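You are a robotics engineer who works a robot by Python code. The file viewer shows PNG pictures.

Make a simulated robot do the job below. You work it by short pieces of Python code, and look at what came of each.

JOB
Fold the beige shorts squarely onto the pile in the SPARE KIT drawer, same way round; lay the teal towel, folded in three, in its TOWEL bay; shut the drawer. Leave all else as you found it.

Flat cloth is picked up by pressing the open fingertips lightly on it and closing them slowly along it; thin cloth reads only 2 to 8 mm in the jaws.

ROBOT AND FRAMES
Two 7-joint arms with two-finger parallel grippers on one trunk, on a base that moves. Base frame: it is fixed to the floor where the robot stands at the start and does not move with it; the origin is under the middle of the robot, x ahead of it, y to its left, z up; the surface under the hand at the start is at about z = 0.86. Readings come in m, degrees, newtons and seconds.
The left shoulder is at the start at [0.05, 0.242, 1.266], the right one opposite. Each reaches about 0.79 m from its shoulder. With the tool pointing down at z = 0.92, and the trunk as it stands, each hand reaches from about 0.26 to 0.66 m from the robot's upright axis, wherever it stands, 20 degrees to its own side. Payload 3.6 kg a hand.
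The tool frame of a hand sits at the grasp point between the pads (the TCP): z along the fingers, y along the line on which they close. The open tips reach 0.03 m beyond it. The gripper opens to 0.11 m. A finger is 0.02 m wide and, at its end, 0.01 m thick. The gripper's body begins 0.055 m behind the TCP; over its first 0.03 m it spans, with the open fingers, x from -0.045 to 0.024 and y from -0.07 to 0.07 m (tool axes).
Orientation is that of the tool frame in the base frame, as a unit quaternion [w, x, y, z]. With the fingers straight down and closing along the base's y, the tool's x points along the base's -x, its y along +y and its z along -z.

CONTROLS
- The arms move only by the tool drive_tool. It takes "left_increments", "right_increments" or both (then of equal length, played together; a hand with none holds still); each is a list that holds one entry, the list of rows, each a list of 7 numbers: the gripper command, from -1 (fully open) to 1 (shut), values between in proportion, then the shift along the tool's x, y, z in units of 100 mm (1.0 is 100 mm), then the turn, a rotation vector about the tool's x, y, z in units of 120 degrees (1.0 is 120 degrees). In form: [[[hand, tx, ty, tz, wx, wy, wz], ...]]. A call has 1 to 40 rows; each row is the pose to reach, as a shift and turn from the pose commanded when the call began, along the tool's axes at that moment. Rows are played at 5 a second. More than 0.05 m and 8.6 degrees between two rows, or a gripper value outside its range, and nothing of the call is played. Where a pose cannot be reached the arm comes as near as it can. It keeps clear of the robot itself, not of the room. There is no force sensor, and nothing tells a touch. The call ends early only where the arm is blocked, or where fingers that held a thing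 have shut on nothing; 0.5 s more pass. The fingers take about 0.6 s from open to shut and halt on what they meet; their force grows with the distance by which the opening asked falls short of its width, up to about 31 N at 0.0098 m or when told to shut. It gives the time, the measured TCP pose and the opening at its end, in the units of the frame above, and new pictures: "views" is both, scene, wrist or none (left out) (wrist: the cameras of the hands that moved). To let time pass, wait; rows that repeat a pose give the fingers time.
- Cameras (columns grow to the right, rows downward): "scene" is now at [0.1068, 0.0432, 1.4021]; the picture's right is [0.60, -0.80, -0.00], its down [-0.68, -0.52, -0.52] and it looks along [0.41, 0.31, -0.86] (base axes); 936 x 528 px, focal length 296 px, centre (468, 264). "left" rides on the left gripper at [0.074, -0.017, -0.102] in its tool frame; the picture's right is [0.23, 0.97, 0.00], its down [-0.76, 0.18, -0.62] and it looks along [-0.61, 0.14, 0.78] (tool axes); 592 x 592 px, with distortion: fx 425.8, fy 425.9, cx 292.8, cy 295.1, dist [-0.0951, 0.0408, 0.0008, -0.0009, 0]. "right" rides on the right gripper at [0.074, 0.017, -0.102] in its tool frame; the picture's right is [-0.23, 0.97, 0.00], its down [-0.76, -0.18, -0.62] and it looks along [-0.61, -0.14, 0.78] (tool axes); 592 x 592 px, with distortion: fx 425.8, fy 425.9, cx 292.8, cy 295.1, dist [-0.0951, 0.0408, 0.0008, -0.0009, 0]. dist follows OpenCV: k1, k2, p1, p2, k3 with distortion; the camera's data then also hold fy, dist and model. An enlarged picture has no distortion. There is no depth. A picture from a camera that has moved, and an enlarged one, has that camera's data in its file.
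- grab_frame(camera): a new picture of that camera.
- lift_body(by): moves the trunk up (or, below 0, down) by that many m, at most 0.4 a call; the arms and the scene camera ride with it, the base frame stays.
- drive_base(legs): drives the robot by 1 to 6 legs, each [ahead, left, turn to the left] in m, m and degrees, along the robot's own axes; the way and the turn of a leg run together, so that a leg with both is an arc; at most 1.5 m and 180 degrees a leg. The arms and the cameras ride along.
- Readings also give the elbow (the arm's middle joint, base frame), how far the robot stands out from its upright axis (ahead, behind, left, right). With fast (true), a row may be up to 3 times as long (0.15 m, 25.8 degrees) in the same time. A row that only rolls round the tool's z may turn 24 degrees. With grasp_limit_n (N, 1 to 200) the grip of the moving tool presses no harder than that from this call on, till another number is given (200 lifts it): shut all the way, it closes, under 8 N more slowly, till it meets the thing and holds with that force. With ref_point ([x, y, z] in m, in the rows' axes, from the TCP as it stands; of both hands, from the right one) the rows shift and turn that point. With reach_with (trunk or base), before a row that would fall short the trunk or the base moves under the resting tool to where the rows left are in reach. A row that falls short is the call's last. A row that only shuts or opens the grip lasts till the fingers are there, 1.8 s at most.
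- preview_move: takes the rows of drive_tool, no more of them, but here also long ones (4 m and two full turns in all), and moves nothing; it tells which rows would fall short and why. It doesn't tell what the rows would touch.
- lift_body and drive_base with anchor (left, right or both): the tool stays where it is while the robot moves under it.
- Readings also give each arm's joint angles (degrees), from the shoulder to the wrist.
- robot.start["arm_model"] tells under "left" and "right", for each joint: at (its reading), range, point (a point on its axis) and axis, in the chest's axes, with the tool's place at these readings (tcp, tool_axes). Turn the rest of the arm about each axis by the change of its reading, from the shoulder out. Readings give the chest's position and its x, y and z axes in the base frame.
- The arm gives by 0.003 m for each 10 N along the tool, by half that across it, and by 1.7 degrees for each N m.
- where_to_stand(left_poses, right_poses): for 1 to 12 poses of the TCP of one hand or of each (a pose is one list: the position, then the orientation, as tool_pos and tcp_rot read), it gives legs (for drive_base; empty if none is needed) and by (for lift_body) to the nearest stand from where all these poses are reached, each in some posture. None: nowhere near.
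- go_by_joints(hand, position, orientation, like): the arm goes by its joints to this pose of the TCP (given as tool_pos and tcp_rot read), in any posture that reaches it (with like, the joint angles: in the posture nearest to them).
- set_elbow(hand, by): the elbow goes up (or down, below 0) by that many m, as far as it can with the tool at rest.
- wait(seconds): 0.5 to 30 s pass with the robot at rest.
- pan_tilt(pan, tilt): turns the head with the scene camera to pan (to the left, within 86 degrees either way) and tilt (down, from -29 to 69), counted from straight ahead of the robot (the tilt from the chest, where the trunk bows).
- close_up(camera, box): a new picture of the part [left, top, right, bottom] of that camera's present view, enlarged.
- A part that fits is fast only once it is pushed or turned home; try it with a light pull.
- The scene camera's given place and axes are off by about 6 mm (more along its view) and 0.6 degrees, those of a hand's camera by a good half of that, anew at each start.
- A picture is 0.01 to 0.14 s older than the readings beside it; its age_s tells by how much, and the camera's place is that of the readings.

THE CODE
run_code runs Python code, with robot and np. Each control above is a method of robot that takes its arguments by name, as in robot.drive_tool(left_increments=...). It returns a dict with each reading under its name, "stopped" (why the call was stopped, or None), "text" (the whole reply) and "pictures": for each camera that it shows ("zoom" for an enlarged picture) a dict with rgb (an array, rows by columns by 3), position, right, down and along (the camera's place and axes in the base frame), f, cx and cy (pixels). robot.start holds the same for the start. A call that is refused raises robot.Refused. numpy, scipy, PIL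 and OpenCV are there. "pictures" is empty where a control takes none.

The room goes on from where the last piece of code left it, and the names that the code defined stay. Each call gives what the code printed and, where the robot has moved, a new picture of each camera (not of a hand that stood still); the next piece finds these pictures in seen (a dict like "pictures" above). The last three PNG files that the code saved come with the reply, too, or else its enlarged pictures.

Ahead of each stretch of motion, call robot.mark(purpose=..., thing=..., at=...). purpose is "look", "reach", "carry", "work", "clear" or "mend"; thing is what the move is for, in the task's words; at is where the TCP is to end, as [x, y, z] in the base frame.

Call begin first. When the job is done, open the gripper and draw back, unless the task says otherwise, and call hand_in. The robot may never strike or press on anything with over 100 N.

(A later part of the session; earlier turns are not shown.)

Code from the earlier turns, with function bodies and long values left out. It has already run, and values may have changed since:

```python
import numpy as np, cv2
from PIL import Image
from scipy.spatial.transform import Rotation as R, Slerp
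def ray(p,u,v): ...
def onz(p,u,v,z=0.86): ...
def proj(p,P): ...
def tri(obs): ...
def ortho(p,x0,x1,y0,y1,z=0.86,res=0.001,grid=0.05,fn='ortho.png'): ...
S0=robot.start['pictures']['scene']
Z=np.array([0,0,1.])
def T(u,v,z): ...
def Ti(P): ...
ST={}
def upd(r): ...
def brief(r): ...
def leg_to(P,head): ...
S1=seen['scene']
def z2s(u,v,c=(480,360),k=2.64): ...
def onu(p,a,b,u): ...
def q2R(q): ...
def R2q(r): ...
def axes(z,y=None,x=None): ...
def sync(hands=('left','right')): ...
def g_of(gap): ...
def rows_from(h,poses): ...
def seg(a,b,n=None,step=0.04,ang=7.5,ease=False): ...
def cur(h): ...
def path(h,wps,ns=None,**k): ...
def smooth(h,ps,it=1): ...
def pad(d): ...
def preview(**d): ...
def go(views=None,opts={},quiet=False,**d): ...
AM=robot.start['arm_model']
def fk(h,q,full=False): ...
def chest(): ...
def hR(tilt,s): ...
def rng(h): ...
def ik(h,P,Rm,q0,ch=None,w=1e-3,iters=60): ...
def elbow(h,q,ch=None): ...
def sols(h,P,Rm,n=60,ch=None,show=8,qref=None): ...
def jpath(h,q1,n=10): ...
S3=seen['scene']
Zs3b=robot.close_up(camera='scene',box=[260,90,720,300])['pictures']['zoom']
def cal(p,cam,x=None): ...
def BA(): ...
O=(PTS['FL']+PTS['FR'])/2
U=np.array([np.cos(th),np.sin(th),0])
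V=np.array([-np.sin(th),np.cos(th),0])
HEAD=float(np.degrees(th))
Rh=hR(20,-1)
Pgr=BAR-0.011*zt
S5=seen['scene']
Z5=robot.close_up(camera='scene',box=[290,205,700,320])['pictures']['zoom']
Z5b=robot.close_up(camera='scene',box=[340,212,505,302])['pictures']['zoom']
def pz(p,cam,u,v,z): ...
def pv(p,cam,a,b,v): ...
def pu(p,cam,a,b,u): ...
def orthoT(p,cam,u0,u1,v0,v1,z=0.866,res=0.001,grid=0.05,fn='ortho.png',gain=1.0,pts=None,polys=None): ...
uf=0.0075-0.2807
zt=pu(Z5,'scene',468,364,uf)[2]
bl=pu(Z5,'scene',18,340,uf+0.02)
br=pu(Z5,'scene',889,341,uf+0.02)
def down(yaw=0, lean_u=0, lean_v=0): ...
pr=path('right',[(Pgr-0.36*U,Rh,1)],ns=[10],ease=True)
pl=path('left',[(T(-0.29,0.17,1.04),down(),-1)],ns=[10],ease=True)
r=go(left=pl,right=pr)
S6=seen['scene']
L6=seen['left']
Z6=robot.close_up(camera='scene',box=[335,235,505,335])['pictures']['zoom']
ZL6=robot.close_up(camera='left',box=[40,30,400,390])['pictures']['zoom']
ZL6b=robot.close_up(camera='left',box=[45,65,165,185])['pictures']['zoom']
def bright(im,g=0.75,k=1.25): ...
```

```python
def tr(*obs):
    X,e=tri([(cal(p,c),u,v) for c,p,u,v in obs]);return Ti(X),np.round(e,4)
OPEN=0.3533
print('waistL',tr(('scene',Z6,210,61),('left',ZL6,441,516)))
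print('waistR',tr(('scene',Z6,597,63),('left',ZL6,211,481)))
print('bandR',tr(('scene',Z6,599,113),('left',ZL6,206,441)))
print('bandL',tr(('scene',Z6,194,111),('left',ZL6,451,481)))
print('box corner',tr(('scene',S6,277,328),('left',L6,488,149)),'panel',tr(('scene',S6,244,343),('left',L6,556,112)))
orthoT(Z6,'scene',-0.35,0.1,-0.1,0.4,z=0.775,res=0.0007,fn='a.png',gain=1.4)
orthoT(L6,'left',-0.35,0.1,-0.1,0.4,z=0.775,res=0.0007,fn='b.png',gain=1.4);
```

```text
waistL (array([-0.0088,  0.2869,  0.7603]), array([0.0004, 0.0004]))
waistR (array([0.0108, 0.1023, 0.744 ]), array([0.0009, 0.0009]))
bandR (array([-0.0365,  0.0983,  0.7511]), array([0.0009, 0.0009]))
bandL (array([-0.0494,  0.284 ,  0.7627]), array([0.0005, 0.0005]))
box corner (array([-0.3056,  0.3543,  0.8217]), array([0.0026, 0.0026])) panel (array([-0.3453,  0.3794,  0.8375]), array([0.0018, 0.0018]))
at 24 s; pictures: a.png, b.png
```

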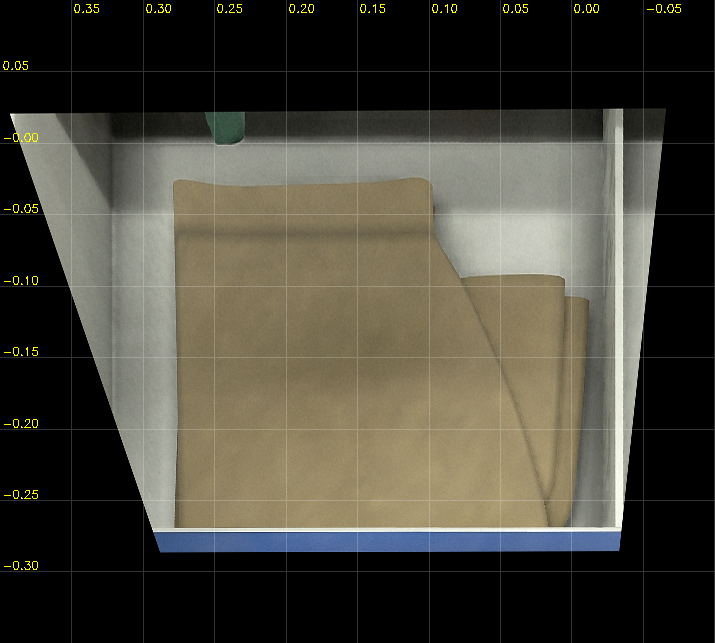

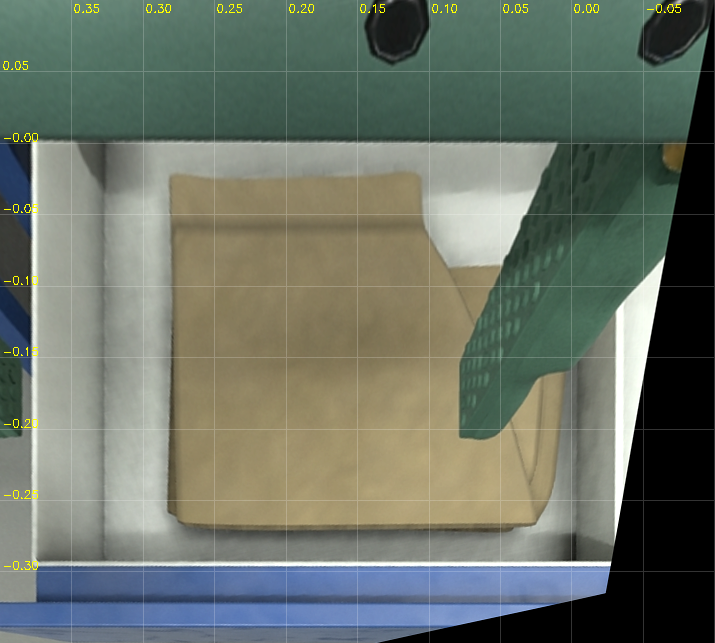

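```python
import time
PILE=dict(wL=(-0.002+OPEN,0.287),wR=(-0.002+OPEN,0.102))
for z in(0.755,):
    print('fold L,R',pz(ZL6,'left',538,210,z),pz(ZL6,'left',62,97,z),'waist',pz(ZL6,'left',441,516,z),pz(ZL6,'left',211,481,z),pz(Z6,'scene',210,61,z),pz(Z6,'scene',597,63,z))
print('hems',pz(Z6,'scene',802,159,0.745),pz(Z6,'scene',843,182,0.738))
def chest_at(u,v,psi,h):
    a=np.radians(HEAD+psi);x=0.031+(-h)*0.36;pit=np.radians(4.9+(-h)*55.5)
    Rz=R.from_rotvec(a*Z).as_matrix();Ry=R.from_rotvec([0,pit,0]).as_matrix()
    return T(u,v,1.267+h)+Rz@np.array([x,0,0]),Rz@Ry
def rod(a,t):
    K=np.array([[0,-a[2],a[1]],[a[2],0,-a[0]],[-a[1],a[0],0]]);return np.eye(3)+np.sin(t)*K+(1-np.cos(t))*K@K
AMn={h:dict(ax=[np.array(a)/np.linalg.norm(a) for a in AM[h]['axis']],pt=np.array(AM[h]['point']),at=np.array(AM[h]['at']),tcp=np.array(AM[h]['tcp']),M=np.array(AM[h]['tool_axes']).T) for h in AM}
def fk(h,q,full=False):
    m=AMn[h];Rt=np.eye(3);t=np.zeros(3);pts=np.zeros((7,3));axs=np.zeros((7,3));dq=np.radians(q-m['at'])
    for i in range(7):
        a=m['ax'][i];p=m['pt'][i];pts[i]=Rt@p+t;axs[i]=Rt@a;Ri=rod(a,dq[i]);t=Rt@(p-Ri@p)+t;Rt=Rt@Ri
    P=Rt@m['tcp']+t;M=Rt@m['M']
    return (P,M,pts,axs) if full else (P,M)
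for h in AM:
    P,M,pts,axs=fk(h,np.array(AM[h]['at']),True)
    print(h,'wrist to tcp',np.linalg.norm(P-pts[5]),'sh-elb',np.linalg.norm(pts[3]-pts[1]),'elb-wr',np.linalg.norm(pts[5]-pts[3]))
    for q4 in(2,20,40,90,144):
        q=np.array(AM[h]['at']);q[3]=q4;pts=fk(h,q,True)[2];print(q4,round(np.linalg.norm(pts[5]-pts[1]),3),end='; ')
    print()
ch=chest_at(-0.26,0.1,0,-0.1)
for h,P in(('left',T(0.25,0.3,0.89)),('right',T(0.25,-0.1,0.89))):
    print(h);sols(h,P,down(),n=50,ch=ch,show=14)
```

```text
fold L,R [-0.2595  0.2804  0.755 ] [-0.2592  0.0182  0.755 ] waist [-0.004   0.2886  0.755 ] [-0.0011  0.105   0.755 ] [-0.0017  0.2894  0.755 ] [-0.0019  0.1006  0.755 ]
hems [-0.0607  0.0023  0.745 ] [-0.0688 -0.0167  0.738 ]
left wrist to tcp 0.1900708025973479 sh-elb 0.3133452568653306 elb-wr 0.28941727660939665
2 0.601; 20 0.601; 40 0.584; 90 0.466; 144 0.242; 
right wrist to tcp 0.18997118202506402 sh-elb 0.31335846884997376 elb-wr 0.28953559366682363
2 0.601; 20 0.601; 40 0.584; 90 0.466; 144 0.242; 
left
[-64. 146.  52.  99. 119. -71.  77.] margin 1 d 79 elbow [0.09 0.5  1.22]
[  54.   27.  -38.   99.  117. -157.  111.] margin 7 d 209 elbow [0.04 0.47 0.97]
[  56.   30.  -43.   99.  114. -148.  106.] margin 16 d 211 elbow [0.04 0.48 0.98]
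[  58.   31.  -45.   99.  113. -145.  105.] margin 19 d 212 elbow [0.05 0.48 0.99]
[  63.   35.  -53.   99.  111. -135.  100.] margin 29 d 218 elbow [0.05 0.5  1.01]
[  77.   40.  -74.   99.  111. -114.   94.] margin 45 d 237 elbow [0.06 0.52 1.07]
[ 107.   39. -115.   99.  116.  -82.   82.] margin 32 d 285 elbow [0.09 0.52 1.18]
[ 53.  25. -36.  99. 156. 161. 150.] margin 3 d 352 elbow [0.04 0.46 0.97]
[ 113.   36. -123.   99. -104.   75. -142.] margin 24 d 501 elbow [0.09 0.51 1.21]
[  77.   40.  -74.   99. -145.  114. -162.] margin 10 d 521 elbow [0.06 0.52 1.07]
[  76.   40.  -72.   99. -146.  116. -163.] margin 9 d 522 elbow [0.06 0.52 1.07]
[  74.   40.  -70.   99. -149.  118. -165.] margin 7 d 524 elbow [0.06 0.52 1.06]
right
[  77.   40.  -74.   99.  111. -115.   94.] margin 45 d 125 elbow [ 0.06 -0.32  1.07]
[  63.   35.  -53.   99.  111. -135.  101.] margin 29 d 131 elbow [ 0.05 -0.3   1.01]
[  58.   31.  -45.   99.  113. -146.  105.] margin 18 d 138 elbow [ 0.04 -0.28  0.99]
[  57.   30.  -44.   99.  113. -146.  105.] margin 18 d 138 elbow [ 0.04 -0.28  0.99]
[  57.   30.  -43.   99.  114. -148.  106.] margin 16 d 140 elbow [ 0.04 -0.28  0.98]
[ 107.   39. -114.   99.  115.  -82.   82.] margin 33 d 140 elbow [ 0.09 -0.32  1.18]
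[  54.   27.  -38.   99.  117. -157.  111.] margin 7 d 148 elbow [ 0.04 -0.27  0.97]
[ 113.   36. -123.   99. -104.   75. -142.] margin 24 d 301 elbow [ 0.09 -0.31  1.21]
[ 53.  25. -36.  99. 156. 161. 150.] margin 3 d 345 elbow [ 0.04 -0.26  0.97]
[  77.   40.  -74.   99. -145.  114. -162.] margin 10 d 350 elbow [ 0.06 -0.32  1.07]
[  76.   40.  -72.   99. -146.  116. -163.] margin 9 d 352 elbow [ 0.06 -0.32  1.07]
[  74.   40.  -70.   99. -149.  118. -165.] margin 7 d 356 elbow [ 0.06 -0.32  1.06]
at 24 s; pictures: none, as the robot has not moved
```

```python
QN=np.array([77,40,-74,99,111,-114,94.])
def ikn(h,P,Rm,q0,ch,iters=40,k=0.3):
    c,C=ch;Pt=C.T@(np.array(P)-c);Mt=C.T@Rm.as_matrix();lo,hi=rng(h);mid=(lo+hi)/2;hw=(hi-lo)/2
    q=np.clip(np.array(q0,float),lo+1,hi-1)
    for it in range(iters):
        p,M,pts,axs=fk(h,q,True)
        E=Mt@M.T;w=np.array([E[2,1]-E[1,2],E[0,2]-E[2,0],E[1,0]-E[0,1]])/2;s=np.linalg.norm(w)
        if s>1e-9:w=w/s*np.arctan2(s,(np.trace(E)-1)/2)
        e=np.r_[Pt-p,0.25*w]
        if np.linalg.norm(e)<3e-4 and it>4:break
        J=np.r_[np.cross(axs,p-pts).T,0.25*axs.T]
        Ji=J.T@np.linalg.inv(J@J.T+3e-4*np.eye(6))
        x=(q-mid)/hw;g=-k*x**5*(1 if it<iters-10 else 0);g[3]=0
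        dq=np.degrees(Ji@e+(np.eye(7)-Ji@J)@g)
        m=np.abs(dq).max()
        if m>20:dq*=20/m
        q=np.clip(q+dq,lo+1,hi-1)
    return q,np.linalg.norm(e)
def segd(a,b,c,d):
    s=np.linspace(0,1,7)[:,None];A=a+(b-a)*s;B=c+(d-c)*s
    return np.sqrt(((A[:,None]-B[None])**2).sum(-1)).min()
def caps(h,q,ch):
    c,C=ch;P,M,pts,_=fk(h,q,True);W=lambda x:c+C@x
    cam=P+M@np.array([0.074,0,-0.102]);b=P-0.08*M[:,2]
    return [(W(pts[1]),W(pts[3]),0.06),(W(pts[3]),W(pts[5]),0.055),(W(pts[5]),W(b),0.055),(W(b-0.06*M[:,1]),W(b+0.06*M[:,1]),0.04),(W(cam),W(b),0.03),(W(b),W(P+0.03*M[:,2]),0.02)]
def clear(ql,qr,ch):
    A=caps('left',ql,ch);B=caps('right',qr,ch)
    d=min(segd(a[0],a[1],b[0],b[1])-a[2]-b[2] for a in A for b in B)
    c,C=ch
    db=min(segd(a[0],a[1],c+C@np.array([0,s,0.05]),c+C@np.array([0,s*0.5,-0.45]))-a[2]-0.125 for a in A[1:]+B[1:] for s in(-0.07,0.07))
    return d,db
def marg(h,q):
    lo,hi=rng(h);m=np.minimum(q-lo,hi-q);return m.min()
def evalseq(seq):
    ql=QN.copy();qr=QN.copy();out=[]
    for ch,(Pl,Rl),(Pr,Rr) in seq:
        ql,el=ikn('left',Pl,Rl,ql,ch);qr,er=ikn('right',Pr,Rr,qr,ch)
        out.append((max(el,er),min(marg('left',ql),marg('right',qr)),*clear(ql,qr,ch),ql,qr))
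    return out
res=[];t0=time.time()
for far in('left','right'):
  for psi in((-45,-30,-15) if far=='left' else (15,30,45)):
    for vA in((0.05,0.15,0.25) if far=='left' else (0.25,0.35,0.45)):
      for dv in(0,0.15,0.3):
        seq=[]
        for (vf,vn,z,lv,base) in[(0.33,0.42,0.89,0,vA),(0.22,0.27,1.03,10,vA),(0.22-dv,0.27-dv,1.03,10,vA-dv),(-0.08,-0.17,0.91,25,vA-dv)]:
            F=(T(0.465,vf,z),down(0,15,lv));N=(T(0.085,vn,z),down(0,0,lv))
            seq.append((chest_at(-0.26,base,psi,-0.08),*((F,N) if far=='left' else (N,F))))
        o=evalseq(seq);res.append((far,psi,vA,dv,max(x[0] for x in o),min(x[1] for x in o),min(x[2] for x in o),min(x[3] for x in o)))
print(time.time()-t0)
for x in res:
    if x[4]<0.02 and x[6]>-0.02: print(x[:4],np.round(x[4:],3))
```

```text
2.1887001991271973
at 24 s; pictures: none, as the robot has not moved
```

```python
for x in res: print(x[:4],np.round(x[4:],3))
```

```text
('left', -45, 0.05, 0) [ 0.641  1.     0.128 -0.138]
('left', -45, 0.05, 0.15) [ 0.641  1.     0.128 -0.138]
('left', -45, 0.05, 0.3) [ 0.641  1.     0.128 -0.138]
('left', -45, 0.15, 0) [ 0.488  1.     0.122 -0.062]
('left', -45, 0.15, 0.15) [ 0.488  1.     0.122 -0.062]
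('left', -45, 0.15, 0.3) [ 0.488  1.     0.118 -0.062]
('left', -45, 0.25, 0) [0.353 1.    0.074 0.042]
('left', -45, 0.25, 0.15) [0.353 1.    0.074 0.042]
('left', -45, 0.25, 0.3) [0.353 1.    0.074 0.042]
('left', -30, 0.05, 0) [0.565 1.    0.116 0.027]
('left', -30, 0.05, 0.15) [0.565 1.    0.116 0.027]
('left', -30, 0.05, 0.3) [0.565 1.    0.093 0.027]
('left', -30, 0.15, 0) [0.412 1.    0.059 0.071]
('left', -30, 0.15, 0.15) [0.412 1.    0.059 0.071]
('left', -30, 0.15, 0.3) [0.412 1.    0.059 0.071]
('left', -30, 0.25, 0) [0.256 1.    0.016 0.04 ]
('left', -30, 0.25, 0.15) [0.256 1.    0.016 0.04 ]
('left', -30, 0.25, 0.3) [0.256 1.    0.016 0.04 ]
('left', -15, 0.05, 0) [0.47  1.    0.022 0.097]
('left', -15, 0.05, 0.15) [0.47  1.    0.022 0.097]
('left', -15, 0.05, 0.3) [0.47  1.    0.022 0.073]
('left', -15, 0.15, 0) [ 0.306  1.    -0.031  0.055]
('left', -15, 0.15, 0.15) [ 0.306  1.    -0.031  0.055]
('left', -15, 0.15, 0.3) [ 0.306  1.    -0.031  0.055]
('left', -15, 0.25, 0) [ 0.257  1.    -0.014  0.053]
('left', -15, 0.25, 0.15) [ 0.127  1.    -0.014  0.053]
('left', -15, 0.25, 0.3) [ 0.127  1.    -0.014  0.053]
('right', 15, 0.25, 0) [0.638 1.    0.07  0.054]
('right', 15, 0.25, 0.15) [0.415 1.    0.07  0.054]
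('right', 15, 0.25, 0.3) [0.172 1.    0.039 0.054]
('right', 15, 0.35, 0) [0.762 1.    0.045 0.064]
('right', 15, 0.35, 0.15) [0.566 1.    0.045 0.064]
('right', 15, 0.35, 0.3) [0.336 1.    0.045 0.064]
('right', 15, 0.45, 0) [0.936 1.    0.111 0.043]
('right', 15, 0.45, 0.15) [0.705 1.    0.111 0.076]
('right', 15, 0.45, 0.3) [0.491 1.    0.111 0.076]
('right', 30, 0.25, 0) [0.7   1.    0.075 0.041]
('right', 30, 0.25, 0.15) [0.503 1.    0.075 0.041]
('right', 30, 0.25, 0.3) [0.289 1.    0.075 0.041]
('right', 30, 0.35, 0) [0.847 1.    0.137 0.088]
('right', 30, 0.35, 0.15) [0.642 1.    0.137 0.088]
('right', 30, 0.35, 0.3) [0.433 1.    0.137 0.088]
('right', 30, 0.45, 0) [0.959 1.    0.115 0.075]
('right', 30, 0.45, 0.15) [0.774 1.    0.115 0.075]
('right', 30, 0.45, 0.3) [0.573 1.    0.115 0.075]
('right', 45, 0.25, 0) [0.742 1.    0.136 0.049]
('right', 45, 0.25, 0.15) [0.58  1.    0.136 0.081]
('right', 45, 0.25, 0.3) [0.384 1.    0.136 0.085]
('right', 45, 0.35, 0) [0.782 1.    0.134 0.059]
('right', 45, 0.35, 0.15) [0.692 1.    0.134 0.07 ]
('right', 45, 0.35, 0.3) [0.514 1.    0.134 0.082]
('right', 45, 0.45, 0) [0.865 1.    0.138 0.057]
('right', 45, 0.45, 0.15) [0.72  1.    0.138 0.056]
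('right', 45, 0.45, 0.3) [0.626 1.    0.138 0.089]
at 24 s; pictures: none, as the robot has not moved
```

```python
def wd(h,P,Rm,ch):
    c,C=ch;sh=c+C@AMn[h]['pt'][1];return np.linalg.norm(P-0.19*Rm.apply([0,0,1])-sh)
def mk(far,psi,vA,dv,h=-0.1,ub=-0.26,lu=20,lvr=25,uf=0.46,un=0.09):
    seq=[]
    for (vf,vn,z,lv,base) in[(0.33,0.42,0.89,0,vA),(0.26,0.32,1.01,5,vA),(0.26-dv,0.32-dv,1.01,5,vA-dv),(-0.08,-0.17,0.91,lvr,vA-dv)]:
        F=(T(uf,vf,z),down(0,lu,lv));N=(T(un,vn,z),down(0,0,lv))
        seq.append((chest_at(ub,base,psi,h),*((F,N) if far=='left' else (N,F))))
    return seq
res=[]
for far in('left','right'):
  for psi in range(-45,46,5):
    for vA in np.arange(0.0,0.5,0.04):
      for dv in(0,0.1,0.2,0.3,0.35,0.4):
        seq=mk(far,psi,vA,dv)
        m=max(max(wd('left',*L,ch),wd('right',*Rr,ch)) for ch,L,Rr in seq)
        if m<0.59:
            o=evalseq(seq);res.append((far,psi,round(vA,2),dv,m,max(x[0] for x in o),min(x[1] for x in o),min(x[2] for x in o),min(x[3] for x in o)))
res.sort(key=lambda x:-x[7])
print(len(res))
for x in res[:40]: print(x[:4],np.round(x[4:],3))
```

```text
148
('right', 45, np.float64(0.12), 0.3) [0.556 0.219 1.    0.161 0.115]
('right', 40, np.float64(0.08), 0.2) [0.584 0.263 1.    0.155 0.119]
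('right', 45, np.float64(0.08), 0.3) [0.564 0.166 1.    0.153 0.115]
('right', 40, np.float64(0.12), 0.3) [0.559 0.181 1.    0.15  0.118]
('right', 45, np.float64(0.12), 0.35) [0.539 0.153 1.    0.148 0.114]
('right', 40, np.float64(0.16), 0.3) [0.568 0.236 1.    0.147 0.094]
('right', 40, np.float64(0.16), 0.35) [0.538 0.167 1.    0.146 0.094]
('right', 35, np.float64(0.16), 0.3) [0.556 0.198 1.    0.138 0.1  ]
('right', 45, np.float64(0.16), 0.3) [0.579 0.271 1.    0.136 0.088]
('right', 45, np.float64(0.16), 0.35) [0.551 0.206 1.    0.136 0.088]
('right', 45, np.float64(0.16), 0.4) [0.526 0.14  1.    0.136 0.088]
('right', 35, np.float64(0.2), 0.3) [0.582 0.255 1.    0.133 0.075]
('right', 35, np.float64(0.2), 0.35) [0.55  0.184 1.    0.133 0.075]
('right', 40, np.float64(0.08), 0.3) [0.584 0.126 1.    0.127 0.109]
('right', 30, np.float64(0.2), 0.3) [0.571 0.218 1.    0.124 0.081]
('right', 45, np.float64(0.08), 0.35) [0.564 0.1   1.    0.124 0.109]
('right', 35, np.float64(0.12), 0.3) [0.58  0.142 1.    0.123 0.113]
('right', 40, np.float64(0.2), 0.35) [0.562 0.222 1.    0.121 0.07 ]
('right', 40, np.float64(0.2), 0.4) [0.533 0.154 1.    0.121 0.07 ]
('right', 40, np.float64(0.12), 0.35) [0.559 0.112 1.    0.12  0.106]
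('right', 35, np.float64(0.16), 0.35) [0.556 0.127 1.    0.119 0.1  ]
('right', 30, np.float64(0.24), 0.35) [0.564 0.203 1.    0.118 0.06 ]
('right', 45, np.float64(0.12), 0.4) [0.539 0.087 1.    0.118 0.107]
('right', 40, np.float64(0.16), 0.4) [0.536 0.099 1.    0.113 0.094]
('right', 35, np.float64(0.2), 0.4) [0.534 0.113 1.    0.111 0.075]
('right', 25, np.float64(0.24), 0.3) [0.587 0.238 1.    0.11  0.066]
('right', 30, np.float64(0.16), 0.3) [0.577 0.159 1.    0.109 0.106]
('right', 35, np.float64(0.24), 0.35) [0.576 0.241 1.    0.107 0.055]
('right', 35, np.float64(0.24), 0.4) [0.543 0.17  1.    0.107 0.055]
('right', 45, np.float64(0.2), 0.35) [0.573 0.258 1.    0.107 0.065]
('right', 45, np.float64(0.2), 0.4) [0.545 0.192 1.    0.107 0.065]
('right', 30, np.float64(0.2), 0.35) [0.555 0.144 1.    0.105 0.081]
('right', 45, np.float64(0.24), 0.4) [0.567 0.245 1.    0.104 0.064]
('right', 25, np.float64(0.28), 0.35) [0.58  0.223 1.    0.103 0.05 ]
('right', 30, np.float64(0.24), 0.4) [0.535 0.13  1.    0.102 0.06 ]
('right', 40, np.float64(0.28), 0.4) [0.58  0.263 1.    0.102 0.06 ]
('right', 40, np.float64(0.24), 0.35) [0.587 0.276 1.    0.095 0.051]
('right', 40, np.float64(0.24), 0.4) [0.556 0.208 1.    0.095 0.051]
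('right', 25, np.float64(0.2), 0.3) [0.576 0.178 1.    0.095 0.087]
('right', 30, np.float64(0.28), 0.4) [0.557 0.188 1.    0.093 0.045]
at 24 s; pictures: none, as the robot has not moved
```

```python
for cfg in[('right',40,0.12,0.35),('left',-20,0.3,0.35)]:
  print(cfg)
  for ch,L,Rr in mk(*cfg):
    for h,PR in(('left',L),('right',Rr)):
        q,e=ikn(h,*PR,QN,ch);q2,e2=ik(h,*PR,QN,ch)
        print(h,round(wd(h,*PR,ch),3),np.round(q),round(e,3),np.round(q2),round(e2,3))
```

```text
('right', 40, 0.12, 0.35)
left 0.451 [  82.   13.  -83.   94.  110. -115.   78.] 0.0 [  78.   12.  -79.   94.  110. -121.   80.] 0.0
right 0.559 [ 82.  27. -69.  55.  81. -98.  97.] 0.0 [ 82.  27. -69.  55.  81. -98.  97.] 0.0
left 0.444 [ 106.   -1.  -89.   96.  132. -115.   96.] 0.0 [  98.   -2.  -81.   96.  133. -130.  104.] 0.0
right 0.503 [  91.   45.  -70.   78.   99. -110.  104.] 0.0 [  89.   45.  -67.   78.   98. -111.  104.] 0.0
left 0.444 [ 106.   -1.  -89.   96.  132. -115.   96.] 0.0 [  98.   -2.  -81.   96.  133. -130.  104.] 0.0
right 0.503 [  91.   45.  -70.   78.   99. -110.  104.] 0.0 [  89.   45.  -67.   78.   98. -111.  104.] 0.0
left 0.517 [  92.  -22. -101.   77.  127. -135.  121.] 0.112 [  78.   11.  -88.  122.   98. -118.  104.] 0.192
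right 0.492 [ 67.  49. -54.  82.  83. -78.  88.] 0.0 [ 67.  49. -54.  82.  83. -78.  88.] 0.0
('left', -20, 0.3, 0.35)
left 0.528 [ 77.  32. -66.  69.  81. -97.  83.] 0.0 [ 77.  32. -65.  69.  81. -97.  83.] 0.0
right 0.522 [  82.  -22.  -93.   73.  109. -112.  120.] 0.088 [ 79.  10. -87. 116.  97. -90. 110.] 0.18
left 0.554 [  95.   19.  -73.   58.   96. -113.   92.] 0.0 [  94.   19.  -71.   58.   94. -114.   92.] 0.0
right 0.439 [ 107.  -10.  -88.   98.  128. -102.  119.] 0.0 [  97.  -11.  -81.   98.  127. -117.  127.] 0.0
left 0.554 [  95.   19.  -73.   58.   96. -113.   92.] 0.0 [  94.   19.  -71.   58.   94. -114.   92.] 0.0
right 0.439 [ 107.  -10.  -88.   98.  128. -102.  119.] 0.0 [  97.  -11.  -81.   98.  127. -117.  127.] 0.0
left 0.589 [  89.    6.  -82.   36.   85. -111.   87.] 0.0 [  89.    6.  -81.   36.   84. -112.   87.] 0.0
right 0.366 [ 70.  25. -74. 117. 107. -98.  95.] 0.0 [  68.   24.  -71.  117.  107. -100.   96.] 0.0
at 24 s; pictures: none, as the robot has not moved
```

```python
for nm,p in(('S1',S1),('S3',S3),('S6',S6)):
    print(nm,'cam',Ti(p['position']),'along',p['along'],'bottom',pz(p,'scene',468,527,0),pz(p,'scene',468,527,0.3))
print('feet',[np.round(pz(S1,'scene',a,b,0),3) for a,b in[(368,420),(385,406),(565,405),(708,389),(137,419)]])
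print('white table corner',tr(('scene',S1,312,314),('scene',S3,263,284),('scene',S5,288,248)))
print('grey corner',tr(('scene',S0,697,419),('scene',S5,660,198)), pz(S3,'scene',800,224,0.83))
r=robot.close_up(camera='scene',box=[230,200,430,420])
```

```text
S1 cam [-0.5783  0.0461  1.4253] along [ 0.7299  0.1297 -0.6711] bottom [-0.3979  0.034   0.    ] [-0.4344  0.0366  0.3   ]
S3 cam [-0.4915  0.0454  1.2204] along [ 0.7303  0.1297 -0.6707] bottom [-0.3353  0.035   0.    ] [-0.372   0.0377  0.3   ]
S6 cam [-0.6095  0.0448  1.2195] along [ 0.7297  0.1299 -0.6713] bottom [-0.4544  0.0351  0.    ] [-0.4909  0.0375  0.3   ]
feet [array([-0.029,  0.49 ,  0.   ]), array([ 0.034,  0.426, -0.   ]), array([ 0.039, -0.43 ,  0.   ]), array([ 0.118, -1.165,  0.   ]), array([-0.025,  1.541,  0.   ])]
white table corner (array([-0.0483,  0.4701,  0.785 ]), array([0.0014, 0.0007, 0.0009]))
grey corner (array([ 0.0763, -0.4553,  0.8561]), array([0.0019, 0.0019])) [ 0.1205 -0.7726  0.83  ]
at 24 s; pictures: 046_zoom.png
```

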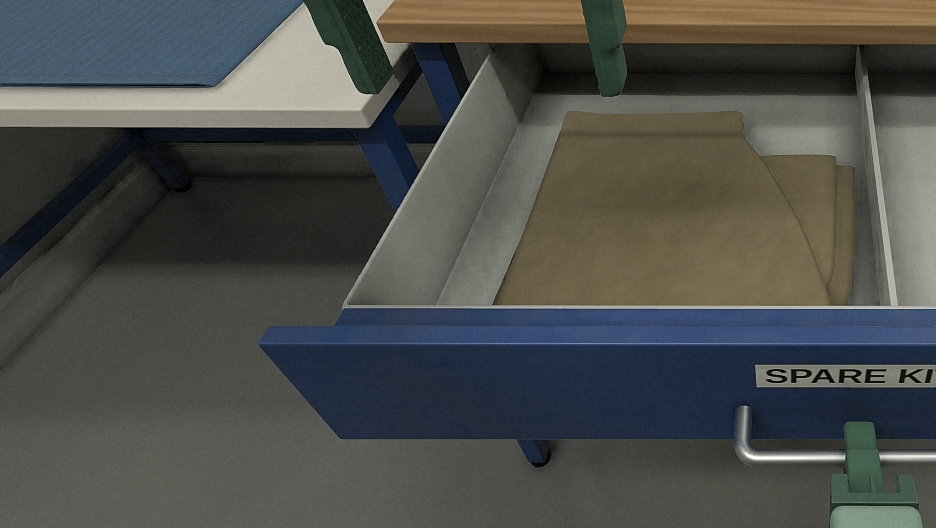

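```python
robot.mark(purpose='look',thing='floor between the base and the table legs',at=ST['right_tool_pos'])
r=upd(robot.pan_tilt(pan=0,tilt=66));S7=r['pictures']['scene'];print(S7['along'],Ti(S7['position']))
```

```text
[ 0.3988  0.0712 -0.9143] [-0.6356  0.045   1.1878]
at 26 s; pictures: scene
```

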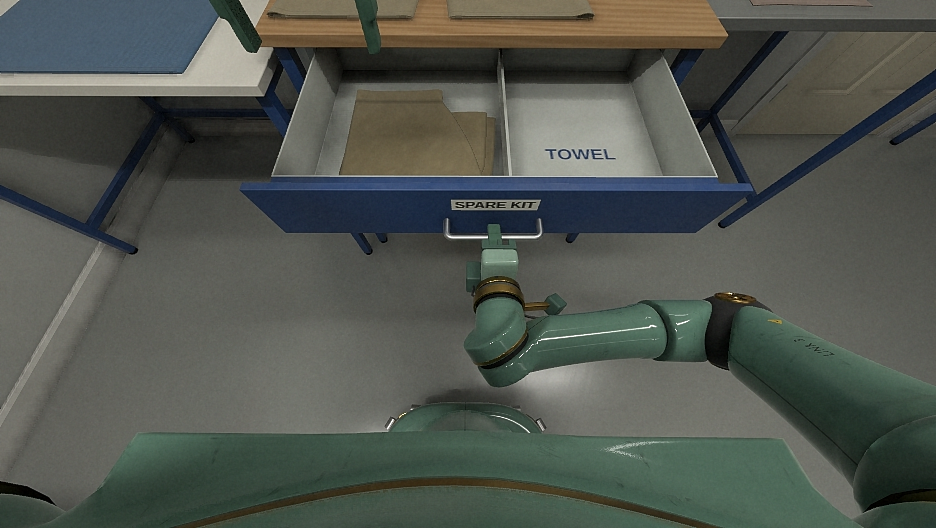

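```python
Z7=robot.close_up(camera='scene',box=[370,370,570,460])['pictures']['zoom']
b=Ti([*ST['robot x, y, heading'][:2],0]);print('axis',b)
for z in(0.1,0.2,0.3):
    print(z,[np.round(pz(S7,'scene',a,c,z)-b,3) for a,c in[(466,402),(415,406),(390,425),(543,425)]])
for z in(0.9,0.95,1.0,1.05): print('chest edge',z,pz(S7,'scene',135,433,z)-b,pz(S7,'scene',783,438,z)-b)
for z in(0.9,0.95,1.0,1.05,1.1,1.2): print('S0 chest edge',z,onz(cal(S0,'scene'),345,298,z),onz(cal(S0,'scene'),620,527,z))
```

```text
axis [-0.8389  0.0499  0.    ]
0.1 [array([ 0.205, -0.003,  0.1  ]), array([0.193, 0.167, 0.1  ]), array([0.137, 0.244, 0.1  ]), array([ 0.137, -0.254,  0.1  ])]
0.2 [array([ 0.205, -0.003,  0.2  ]), array([0.195, 0.151, 0.2  ]), array([0.144, 0.221, 0.2  ]), array([ 0.144, -0.231,  0.2  ])]
0.3 [array([ 0.206, -0.003,  0.3  ]), array([0.196, 0.136, 0.3  ]), array([0.151, 0.199, 0.3  ]), array([ 0.151, -0.208,  0.3  ])]
chest edge 0.9 [0.1859 0.2801 0.9   ] [ 0.1819 -0.2768  0.9   ]
chest edge 0.95 [0.1903 0.2314 0.95  ] [ 0.187  -0.2303  0.95  ]
chest edge 1.0 [0.1948 0.1828 1.    ] [ 0.1921 -0.1837  1.    ]
chest edge 1.05 [0.1992 0.1341 1.05  ] [ 0.1973 -0.1371  1.05  ]
S0 chest edge 0.9 [0.1641 0.3764 0.9   ] [ 0.1668 -0.1642  0.9   ]
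S0 chest edge 0.95 [0.1591 0.3441 0.95  ] [ 0.1615 -0.1433  0.95  ]
S0 chest edge 1.0 [0.154  0.3118 1.    ] [ 0.1562 -0.1224  1.    ]
S0 chest edge 1.05 [0.149  0.2795 1.05  ] [ 0.1509 -0.1014  1.05  ]
S0 chest edge 1.1 [0.1439 0.2472 1.1   ] [ 0.1456 -0.0805  1.1   ]
S0 chest edge 1.2 [0.1338 0.1826 1.2   ] [ 0.1349 -0.0387  1.2   ]
at 26 s; pictures: 049_zoom.png
```

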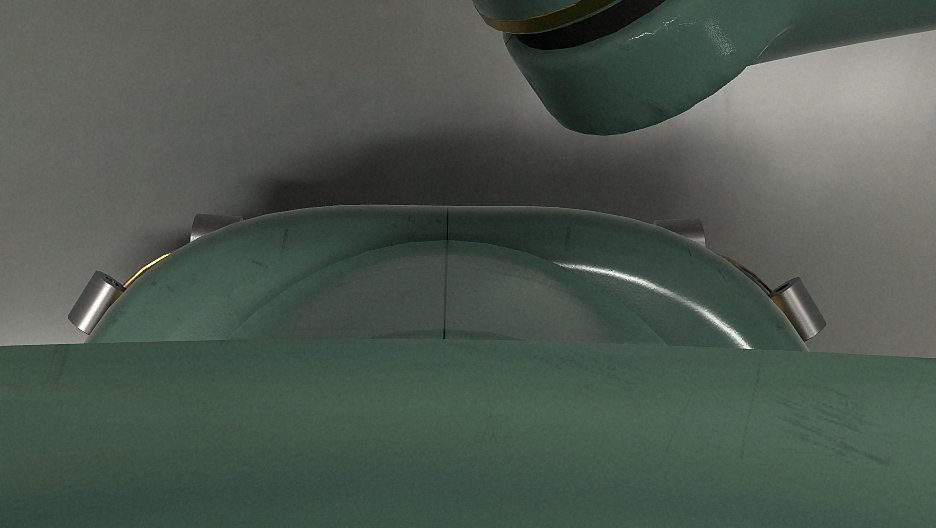

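```python
LEGS=[(-0.029,0.49),(0.036,0.428),(0.038,-0.43),(0.118,-0.49)]
def basecl(u,v,psi):
    d=1
    pts=[]
    for a in(60,-60):
        for s in(-0.06,0,0.06):
            t=np.radians(a+psi);pts.append((u+0.29*np.cos(t)-s*np.sin(t),v+0.29*np.sin(t)+s*np.cos(t)))
    for y in np.linspace(-0.17,0.17,5):
        t=np.radians(psi);pts.append((u+0.21*np.cos(t)-y*np.sin(t),v+0.21*np.sin(t)+y*np.cos(t)))
    for L in LEGS:
        for p in pts: d=min(d,np.hypot(p[0]-L[0],p[1]-L[1])-0.028)
        d=min(d,np.hypot(u-L[0],v-L[1])-0.25)
    return d
def test(far,ub,vb,psi,h,F,N):
    ch=chest_at(ub,vb,psi,h);L,Rr=(F,N) if far=='left' else (N,F)
    if max(wd('left',*L,ch),wd('right',*Rr,ch))>0.59: return None
    ql,el=ikn('left',*L,QN,ch);
    if el>2e-3:return None
    qr,er=ikn('right',*Rr,QN,ch)
    if er>2e-3:return None
    return (min(marg('left',ql),marg('right',qr)),*clear(ql,qr,ch),max(wd('left',*L,ch),wd('right',*Rr,ch)))
GF=(T(0.465,0.33,0.89),down(0,15,0));GN=(T(0.085,0.42,0.89),down(0,0,0))
RF=(T(0.465,-0.085,0.91),down(0,15,15));RN=(T(0.085,-0.175,0.91),down(0,20,0))
for far in('right','left'):
  for nm,F,N in(('grasp',GF,GN),('release',RF,RN)):
    print(far,nm)
    for psi in range(-30,51,10):
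        s=''
        for vb in np.arange(-0.4,0.46,0.05):
            t=test(far,-0.24,vb,psi,-0.05,F,N)
            if t and t[1]>0.0 and t[0]>3: s+=' %.2f(m%d,c%.2f%s)'%(vb,t[0],t[1],'' if basecl(-0.24,vb,psi)>0.02 else ' LEG')
        if s:print('  ',psi,s)
```

```text
right grasp
   10  0.40(m30,c0.12 LEG) 0.45(m20,c0.11 LEG)
   20  0.30(m33,c0.18) 0.35(m28,c0.17 LEG) 0.40(m19,c0.15 LEG) 0.45(m10,c0.12 LEG)
   30  0.20(m38,c0.20) 0.25(m34,c0.20) 0.30(m26,c0.20) 0.35(m18,c0.17 LEG) 0.40(m9,c0.14 LEG)
   40  0.15(m35,c0.21) 0.20(m29,c0.21) 0.25(m22,c0.21) 0.30(m15,c0.19) 0.35(m7,c0.15 LEG)
   50  0.10(m25,c0.21) 0.15(m21,c0.21) 0.20(m17,c0.21) 0.25(m11,c0.20) 0.30(m4,c0.16)
right release
   10  -0.05(m3,c0.01)
   20  -0.15(m12,c0.06) -0.10(m3,c0.04)
   30  -0.25(m22,c0.12 LEG) -0.20(m13,c0.10) -0.15(m5,c0.07)
   40  -0.35(m30,c0.14 LEG) -0.30(m22,c0.14 LEG) -0.25(m14,c0.12 LEG) -0.20(m6,c0.09)
   50  -0.40(m26,c0.16 LEG) -0.35(m20,c0.16 LEG) -0.30(m13,c0.14 LEG) -0.25(m6,c0.10)
left grasp
   -30  0.45(m11,c0.06 LEG)
   -20  0.35(m3,c0.01 LEG)
left release
   -30  -0.20(m5,c0.09) -0.15(m13,c0.13) -0.10(m22,c0.16) -0.05(m27,c0.19) -0.00(m24,c0.19)
   -20  -0.25(m3,c0.07) -0.20(m12,c0.10) -0.15(m21,c0.13) -0.10(m24,c0.16)
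   -10  -0.25(m11,c0.07) -0.20(m19,c0.09)
at 26 s; pictures: none, as the robot has not moved
```

```python
Pl=T(-0.40,0.33,1.0)
ql,e=ikn('left',Pl,down(-20),QN,chest());print(ql,e)
jpath('left',ql)
```

```text
[ 134.2254   64.9557  -97.2436  121.9588  152.6656 -123.1427   81.1279] 1.0631252563443987e-05
0.0 tcp [-0.3   0.2   1.04] z [ 0.  0. -1.] wrist [-0.3   0.19  1.23] elb [-0.46  0.43  1.17]
0.1 tcp [-0.3   0.3   1.08] z [ 0.1   0.17 -0.98] wrist [-0.32  0.26  1.26] elb [-0.52  0.47  1.22]
0.2 tcp [-0.33  0.4   1.11] z [ 0.13  0.25 -0.96] wrist [-0.35  0.35  1.29] elb [-0.59  0.51  1.24]
0.3 tcp [-0.37  0.47  1.11] z [ 0.12  0.23 -0.97] wrist [-0.39  0.43  1.3 ] elb [-0.65  0.54  1.23]
0.4 tcp [-0.41  0.52  1.09] z [ 0.11  0.13 -0.99] wrist [-0.43  0.5   1.28] elb [-0.7   0.57  1.2 ]
0.5 tcp [-0.43  0.53  1.05] z [ 0.11 -0.02 -0.99] wrist [-0.45  0.53  1.24] elb [-0.72  0.59  1.15]
0.6 tcp [-0.43  0.51  1.01] z [ 0.1  -0.16 -0.98] wrist [-0.45  0.54  1.2 ] elb [-0.71  0.6   1.1 ]
0.7 tcp [-0.41  0.46  0.99] z [ 0.07 -0.25 -0.97] wrist [-0.43  0.51  1.17] elb [-0.68  0.6   1.07]
0.8 tcp [-0.4   0.4   0.98] z [ 0.02 -0.26 -0.97] wrist [-0.4   0.45  1.17] elb [-0.64  0.59  1.07]
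0.9 tcp [-0.4   0.36  0.99] z [-0.01 -0.17 -0.99] wrist [-0.39  0.39  1.18] elb [-0.6   0.58  1.09]
1.0 tcp [-0.4   0.33  1.  ] z [ 0. -0. -1.] wrist [-0.4   0.33  1.19] elb [-0.57  0.56  1.13]
at 26 s; pictures: none, as the robot has not moved
```

```python
robot.mark(purpose='reach',thing='beige shorts',at=Pl.tolist())
r=upd(robot.go_by_joints(hand='left',position=Pl.tolist(),orientation=R2q(down(-20)),like=ql.tolist()));brief(r);sync()
robot.mark(purpose='work',thing='SPARE KIT drawer',at=Pgr.tolist())
x,y,h=ST['robot x, y, heading']
r=upd(robot.drive_base(legs=[leg_to(np.array([x,y,0])+0.19*U,h)]));brief(r);sync()
```

```text
stopped None | time_s 31.0 | left_tool_pos [-0.2328, 0.4551, 1.0005] | left_tcp_rot [0.002, 0.081, 0.997, 0.0] | left_finger_gap 0.11 | right_tool_pos [-0.1619, 0.1312, 0.7587] | right_tcp_rot [-0.441, 0.628, -0.527, 0.366] | right_finger_gap 0.0118 | robot x, y, heading [-0.6121, 0.0989, 10.3] | chest position [-0.51, 0.1141, 1.0659] | trunk travel left (down, up) [-0.18, 0.583] | 
left table [-0.4005  0.33    1.0005] q [134.3, 65.1, -96.7, 122.2, 153.2, -123.6, 81.6] elbow [-0.5727  0.5575  1.1332]
right table [-0.3905 -0.0014  0.7587] q [51.3, 22.3, -93.1, 122.2, 6.7, -123.7, 39.7] elbow [-0.5492 -0.2881  0.8149]
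stopped None | time_s 37.9 | left_tool_pos [-0.0462, 0.4886, 1.0003] | left_tcp_rot [0.002, 0.083, 0.997, -0.001] | left_finger_gap 0.11 | right_tool_pos [0.0214, 0.1656, 0.7584] | right_tcp_rot [-0.44, 0.629, -0.527, 0.365] | right_finger_gap 0.0118 | robot x, y, heading [-0.4235, 0.1326, 10.0] | chest position [-0.324, 0.1482, 1.0662] | trunk travel left (down, up) [-0.179, 0.584] | 
left table [-0.2109  0.3286  1.0003] q [134.2, 65.1, -96.7, 122.2, 153.2, -123.6, 81.6] elbow [-0.3816  0.5562  1.1319]
right table [-0.204  -0.0013  0.7584] q [51.1, 22.1, -93.2, 122.4, 6.8, -123.9, 39.7] elbow [-0.361  -0.2889  0.8138]
at 38 s; pictures: scene, right, left
```

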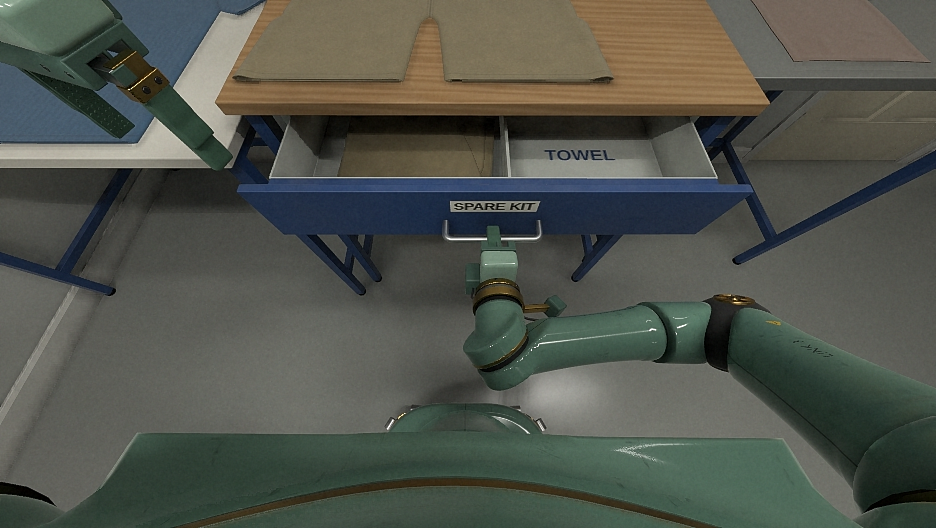

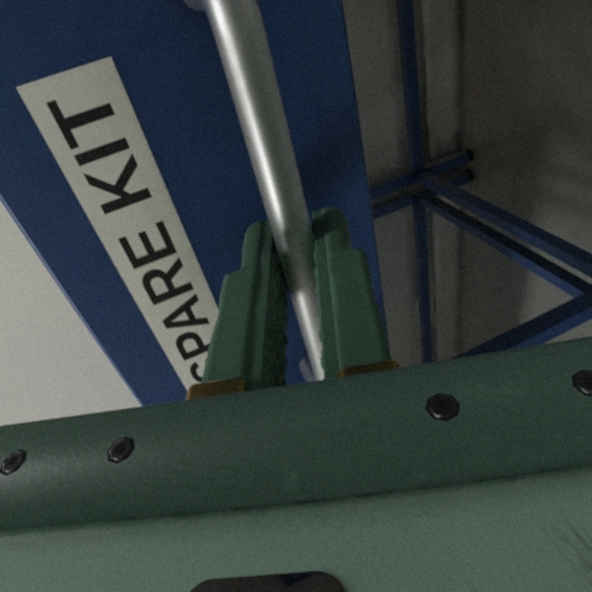

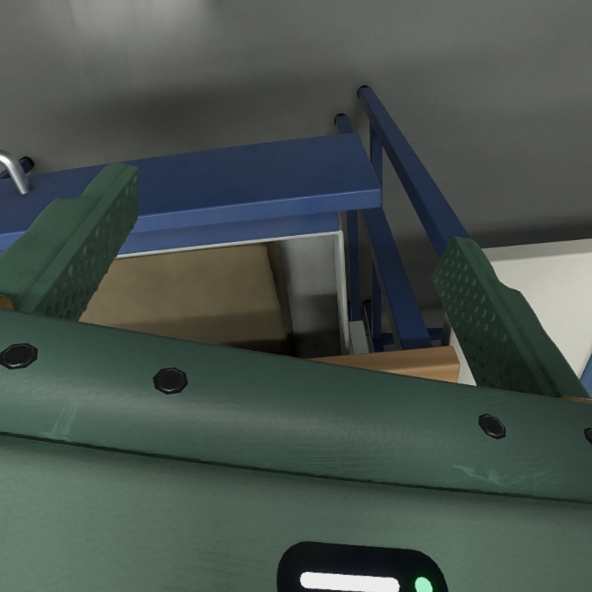

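```python
def ok(**d):
    d=pad(d);n=len(next(iter(d.values())))
    if n>40:
        idx=np.unique(np.linspace(0,n-1,40).round().astype(int));d={h:[v[i] for i in idx] for h,v in d.items()}
    r=robot.preview_move(**{h+'_increments':[rows_from(h,v)] for h,v in d.items()})
    good='fall short' not in r['text']
    if not good: print(r['text'])
    return good
_go=go
def go(views=None,opts={},force=False,**d):
    if not force and not ok(**d): raise RuntimeError('preview failed')
    r=_go(views=views,opts=opts,**d)
    if 'out of reach' in r['text'] and not r['stopped']:
        print('SHORT:',[l for l in r['text'].split('\n') if 'out of reach' in l]);sync(list(d))
    return r
zt=Rh.apply([0,0,1])
p1=path('right',[(Pgr-0.001*U,Rh,1)],ns=[8],ease=True)
robot.mark(purpose='work',thing='SPARE KIT drawer',at=Pgr.tolist())
go(right=p1)
p2=path('right',[(Pgr-0.001*U,Rh,g_of(0.04)),(Pgr-0.06*zt,Rh,g_of(0.05)),(T(-0.15,-0.19,0.87),down(-30,20,-10),g_of(0.07))],ns=[1,2,14])
p2=p2[:1]+smooth('right',p2[1:])
robot.mark(purpose='clear',thing='SPARE KIT drawer handle',at=T(-0.15,-0.19,0.87).tolist())
go(right=p2)
```

```text
right table [-0.0376 -0.0004  0.759 ] err [ 0.0003 -0.0004 -0.0008] ang err 0.3 gap 0.0118 q [70.5, 19.4, -92.0, 97.6, 11.9, -94.1, 33.3]
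right hand would fall short: row 15, 16, 17 (row 15: the arm would meet the robot's body; short by 0.014 m and 8.0 degrees; another posture of the arm reaches the last pose; with reach_with the robot looks for a place from which the rows are in reach)
Traceback (most recent call last):
  File "code35", line 24, in <module>
    go(right=p2)
    ~~^^^^^^^^^^
  File "code35", line 12, in go
    if not force and not ok(**d): raise RuntimeError('preview failed')
                                  ^^^^^^^^^^^^^^^^^^^^^^^^^^^^^^^^^^^^
RuntimeError: preview failed
at 40 s; pictures: scene, right
```

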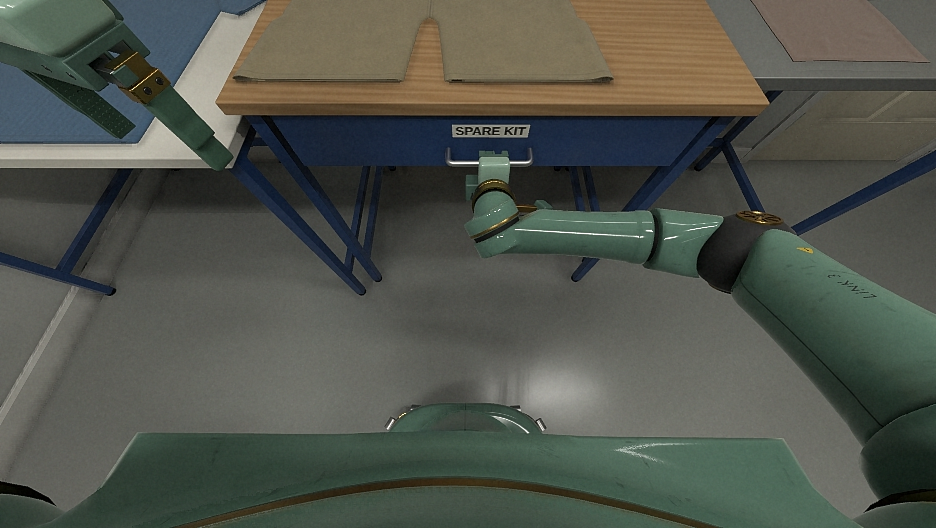

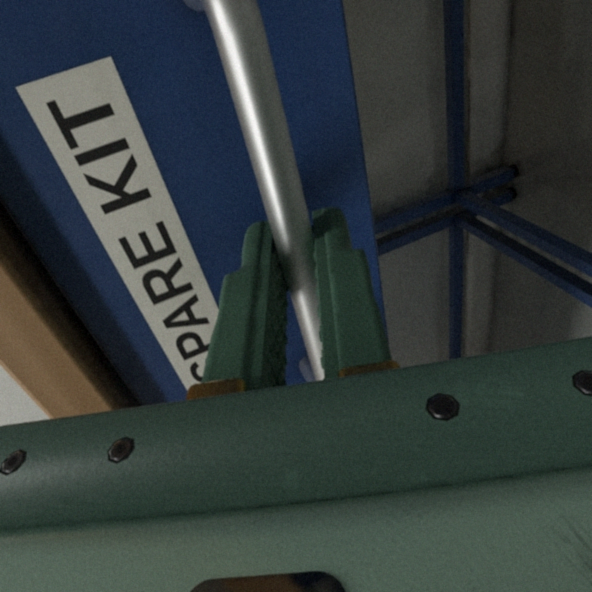

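```python
def mkp(P,Rm):
    p2=path('right',[(Pgr-0.001*U,Rh,g_of(0.04)),(Pgr-0.06*zt,Rh,g_of(0.05)),(P,Rm,g_of(0.07))],ns=[1,2,14])
    return p2[:1]+smooth('right',p2[1:])
for P,a in[((-0.15,-0.19,0.83),(-30,20,-10)),((-0.12,-0.12,0.86),(-30,20,-10)),((-0.12,-0.19,0.86),(-30,30,-10)),((-0.12,-0.19,0.86),(0,25,0)),((-0.12,-0.1,0.86),(-15,25,0))]:
    print(P,a,ok(right=mkp(T(*P),down(*a))),np.round(ikn('right',T(*P),down(*a),QN,chest())[0]))
```

```text
right hand would fall short: row 16, 17 (row 16: the arm would meet the robot's body; short by 0.009 m and 5.0 degrees; another posture of the arm reaches the last pose; with reach_with the robot looks for a place from which the rows are in reach)
(-0.15, -0.19, 0.83) (-30, 20, -10) False [  98.   52.  -92.  126.   95. -110.  140.]
right hand would fall short: row 16, 17 (row 16: the arm would meet the robot's body; short by 0.013 m and 11.0 degrees; another posture of the arm reaches the last pose; with reach_with the robot looks for a place from which the rows are in reach)
(-0.12, -0.12, 0.86) (-30, 20, -10) False [ 111.   37. -101.  117.  102. -106.  145.]
(-0.12, -0.19, 0.86) (-30, 30, -10) True [  94.   52.  -84.  127.   87. -112.  139.]
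(-0.12, -0.19, 0.86) (0, 25, 0) True [  83.   55.  -69.  124.   92. -107.   98.]
right hand would fall short: row 16, 17 (row 16: the arm would meet the robot's body; short by 0.008 m and 6.0 degrees; another posture of the arm reaches the last pose; with reach_with the robot looks for a place from which the rows are in reach)
(-0.12, -0.1, 0.86) (-15, 25, 0) False [  91.   40.  -79.  121.   93. -113.  129.]
at 40 s; pictures: scene
```

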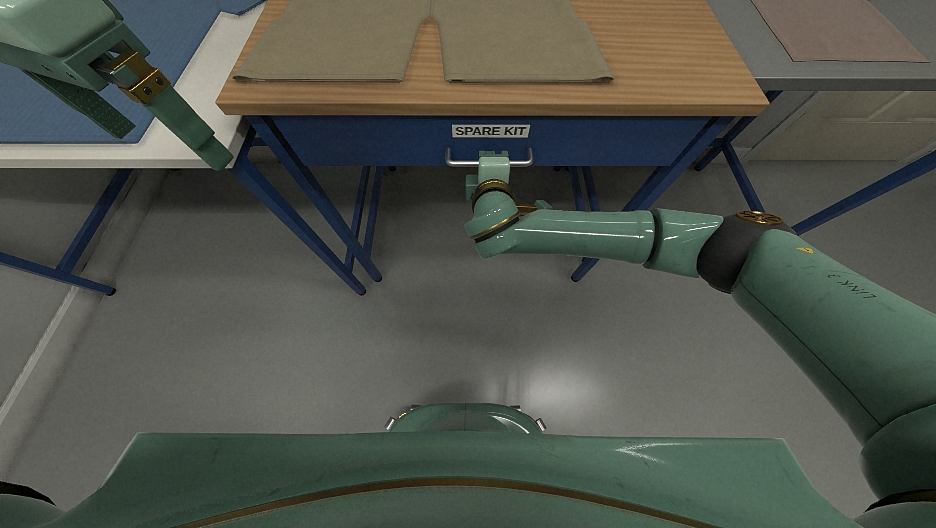

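```python
P=T(-0.12,-0.19,0.86)
robot.mark(purpose='clear',thing='SPARE KIT drawer handle',at=P.tolist())
go(right=mkp(P,down(0,25,0)))
robot.mark(purpose='reach',thing='beige shorts',at=(P+0.15*Z).tolist())
r=upd(robot.lift_body(by=0.15,anchor='left'));brief(r);sync();print(r['chest axes'],r['stands out'])
```

```text
right table [-0.1196 -0.19    0.8599] err [ 0.0004 -0.     -0.0001] ang err 0.1 gap 0.0688 q [49.5, 30.0, -23.2, 124.6, 101.7, -155.8, 105.2]
stopped None | time_s 47.4 | left_tool_pos [-0.0461, 0.4887, 0.9991] | left_tcp_rot [0.001, 0.082, 0.997, -0.001] | left_finger_gap 0.11 | right_tool_pos [0.1397, -0.0044, 1.0092] | right_tcp_rot [0.215, -0.093, 0.972, 0.02] | right_finger_gap 0.0688 | robot x, y, heading [-0.4236, 0.1326, 10.0] | chest position [-0.3785, 0.1386, 1.2161] | trunk travel left (down, up) [-0.329, 0.434] | 
left table [-0.2108  0.3287  0.9991] q [102.0, 61.1, -100.7, 115.1, 120.3, -100.0, 65.2] elbow [-0.4011  0.5448  1.2241]
right table [-0.1191 -0.1902  1.0092] q [66.7, 46.1, -57.1, 111.3, 89.8, -111.8, 89.2] elbow [-0.3781 -0.4058  1.109 ]
[[0.9774, 0.172, -0.1229], [-0.1734, 0.9849, 0.0], [0.121, 0.0213, 0.9924]] [0.55, 0.3, 0.57, 0.52]
at 47 s; pictures: scene, right
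```

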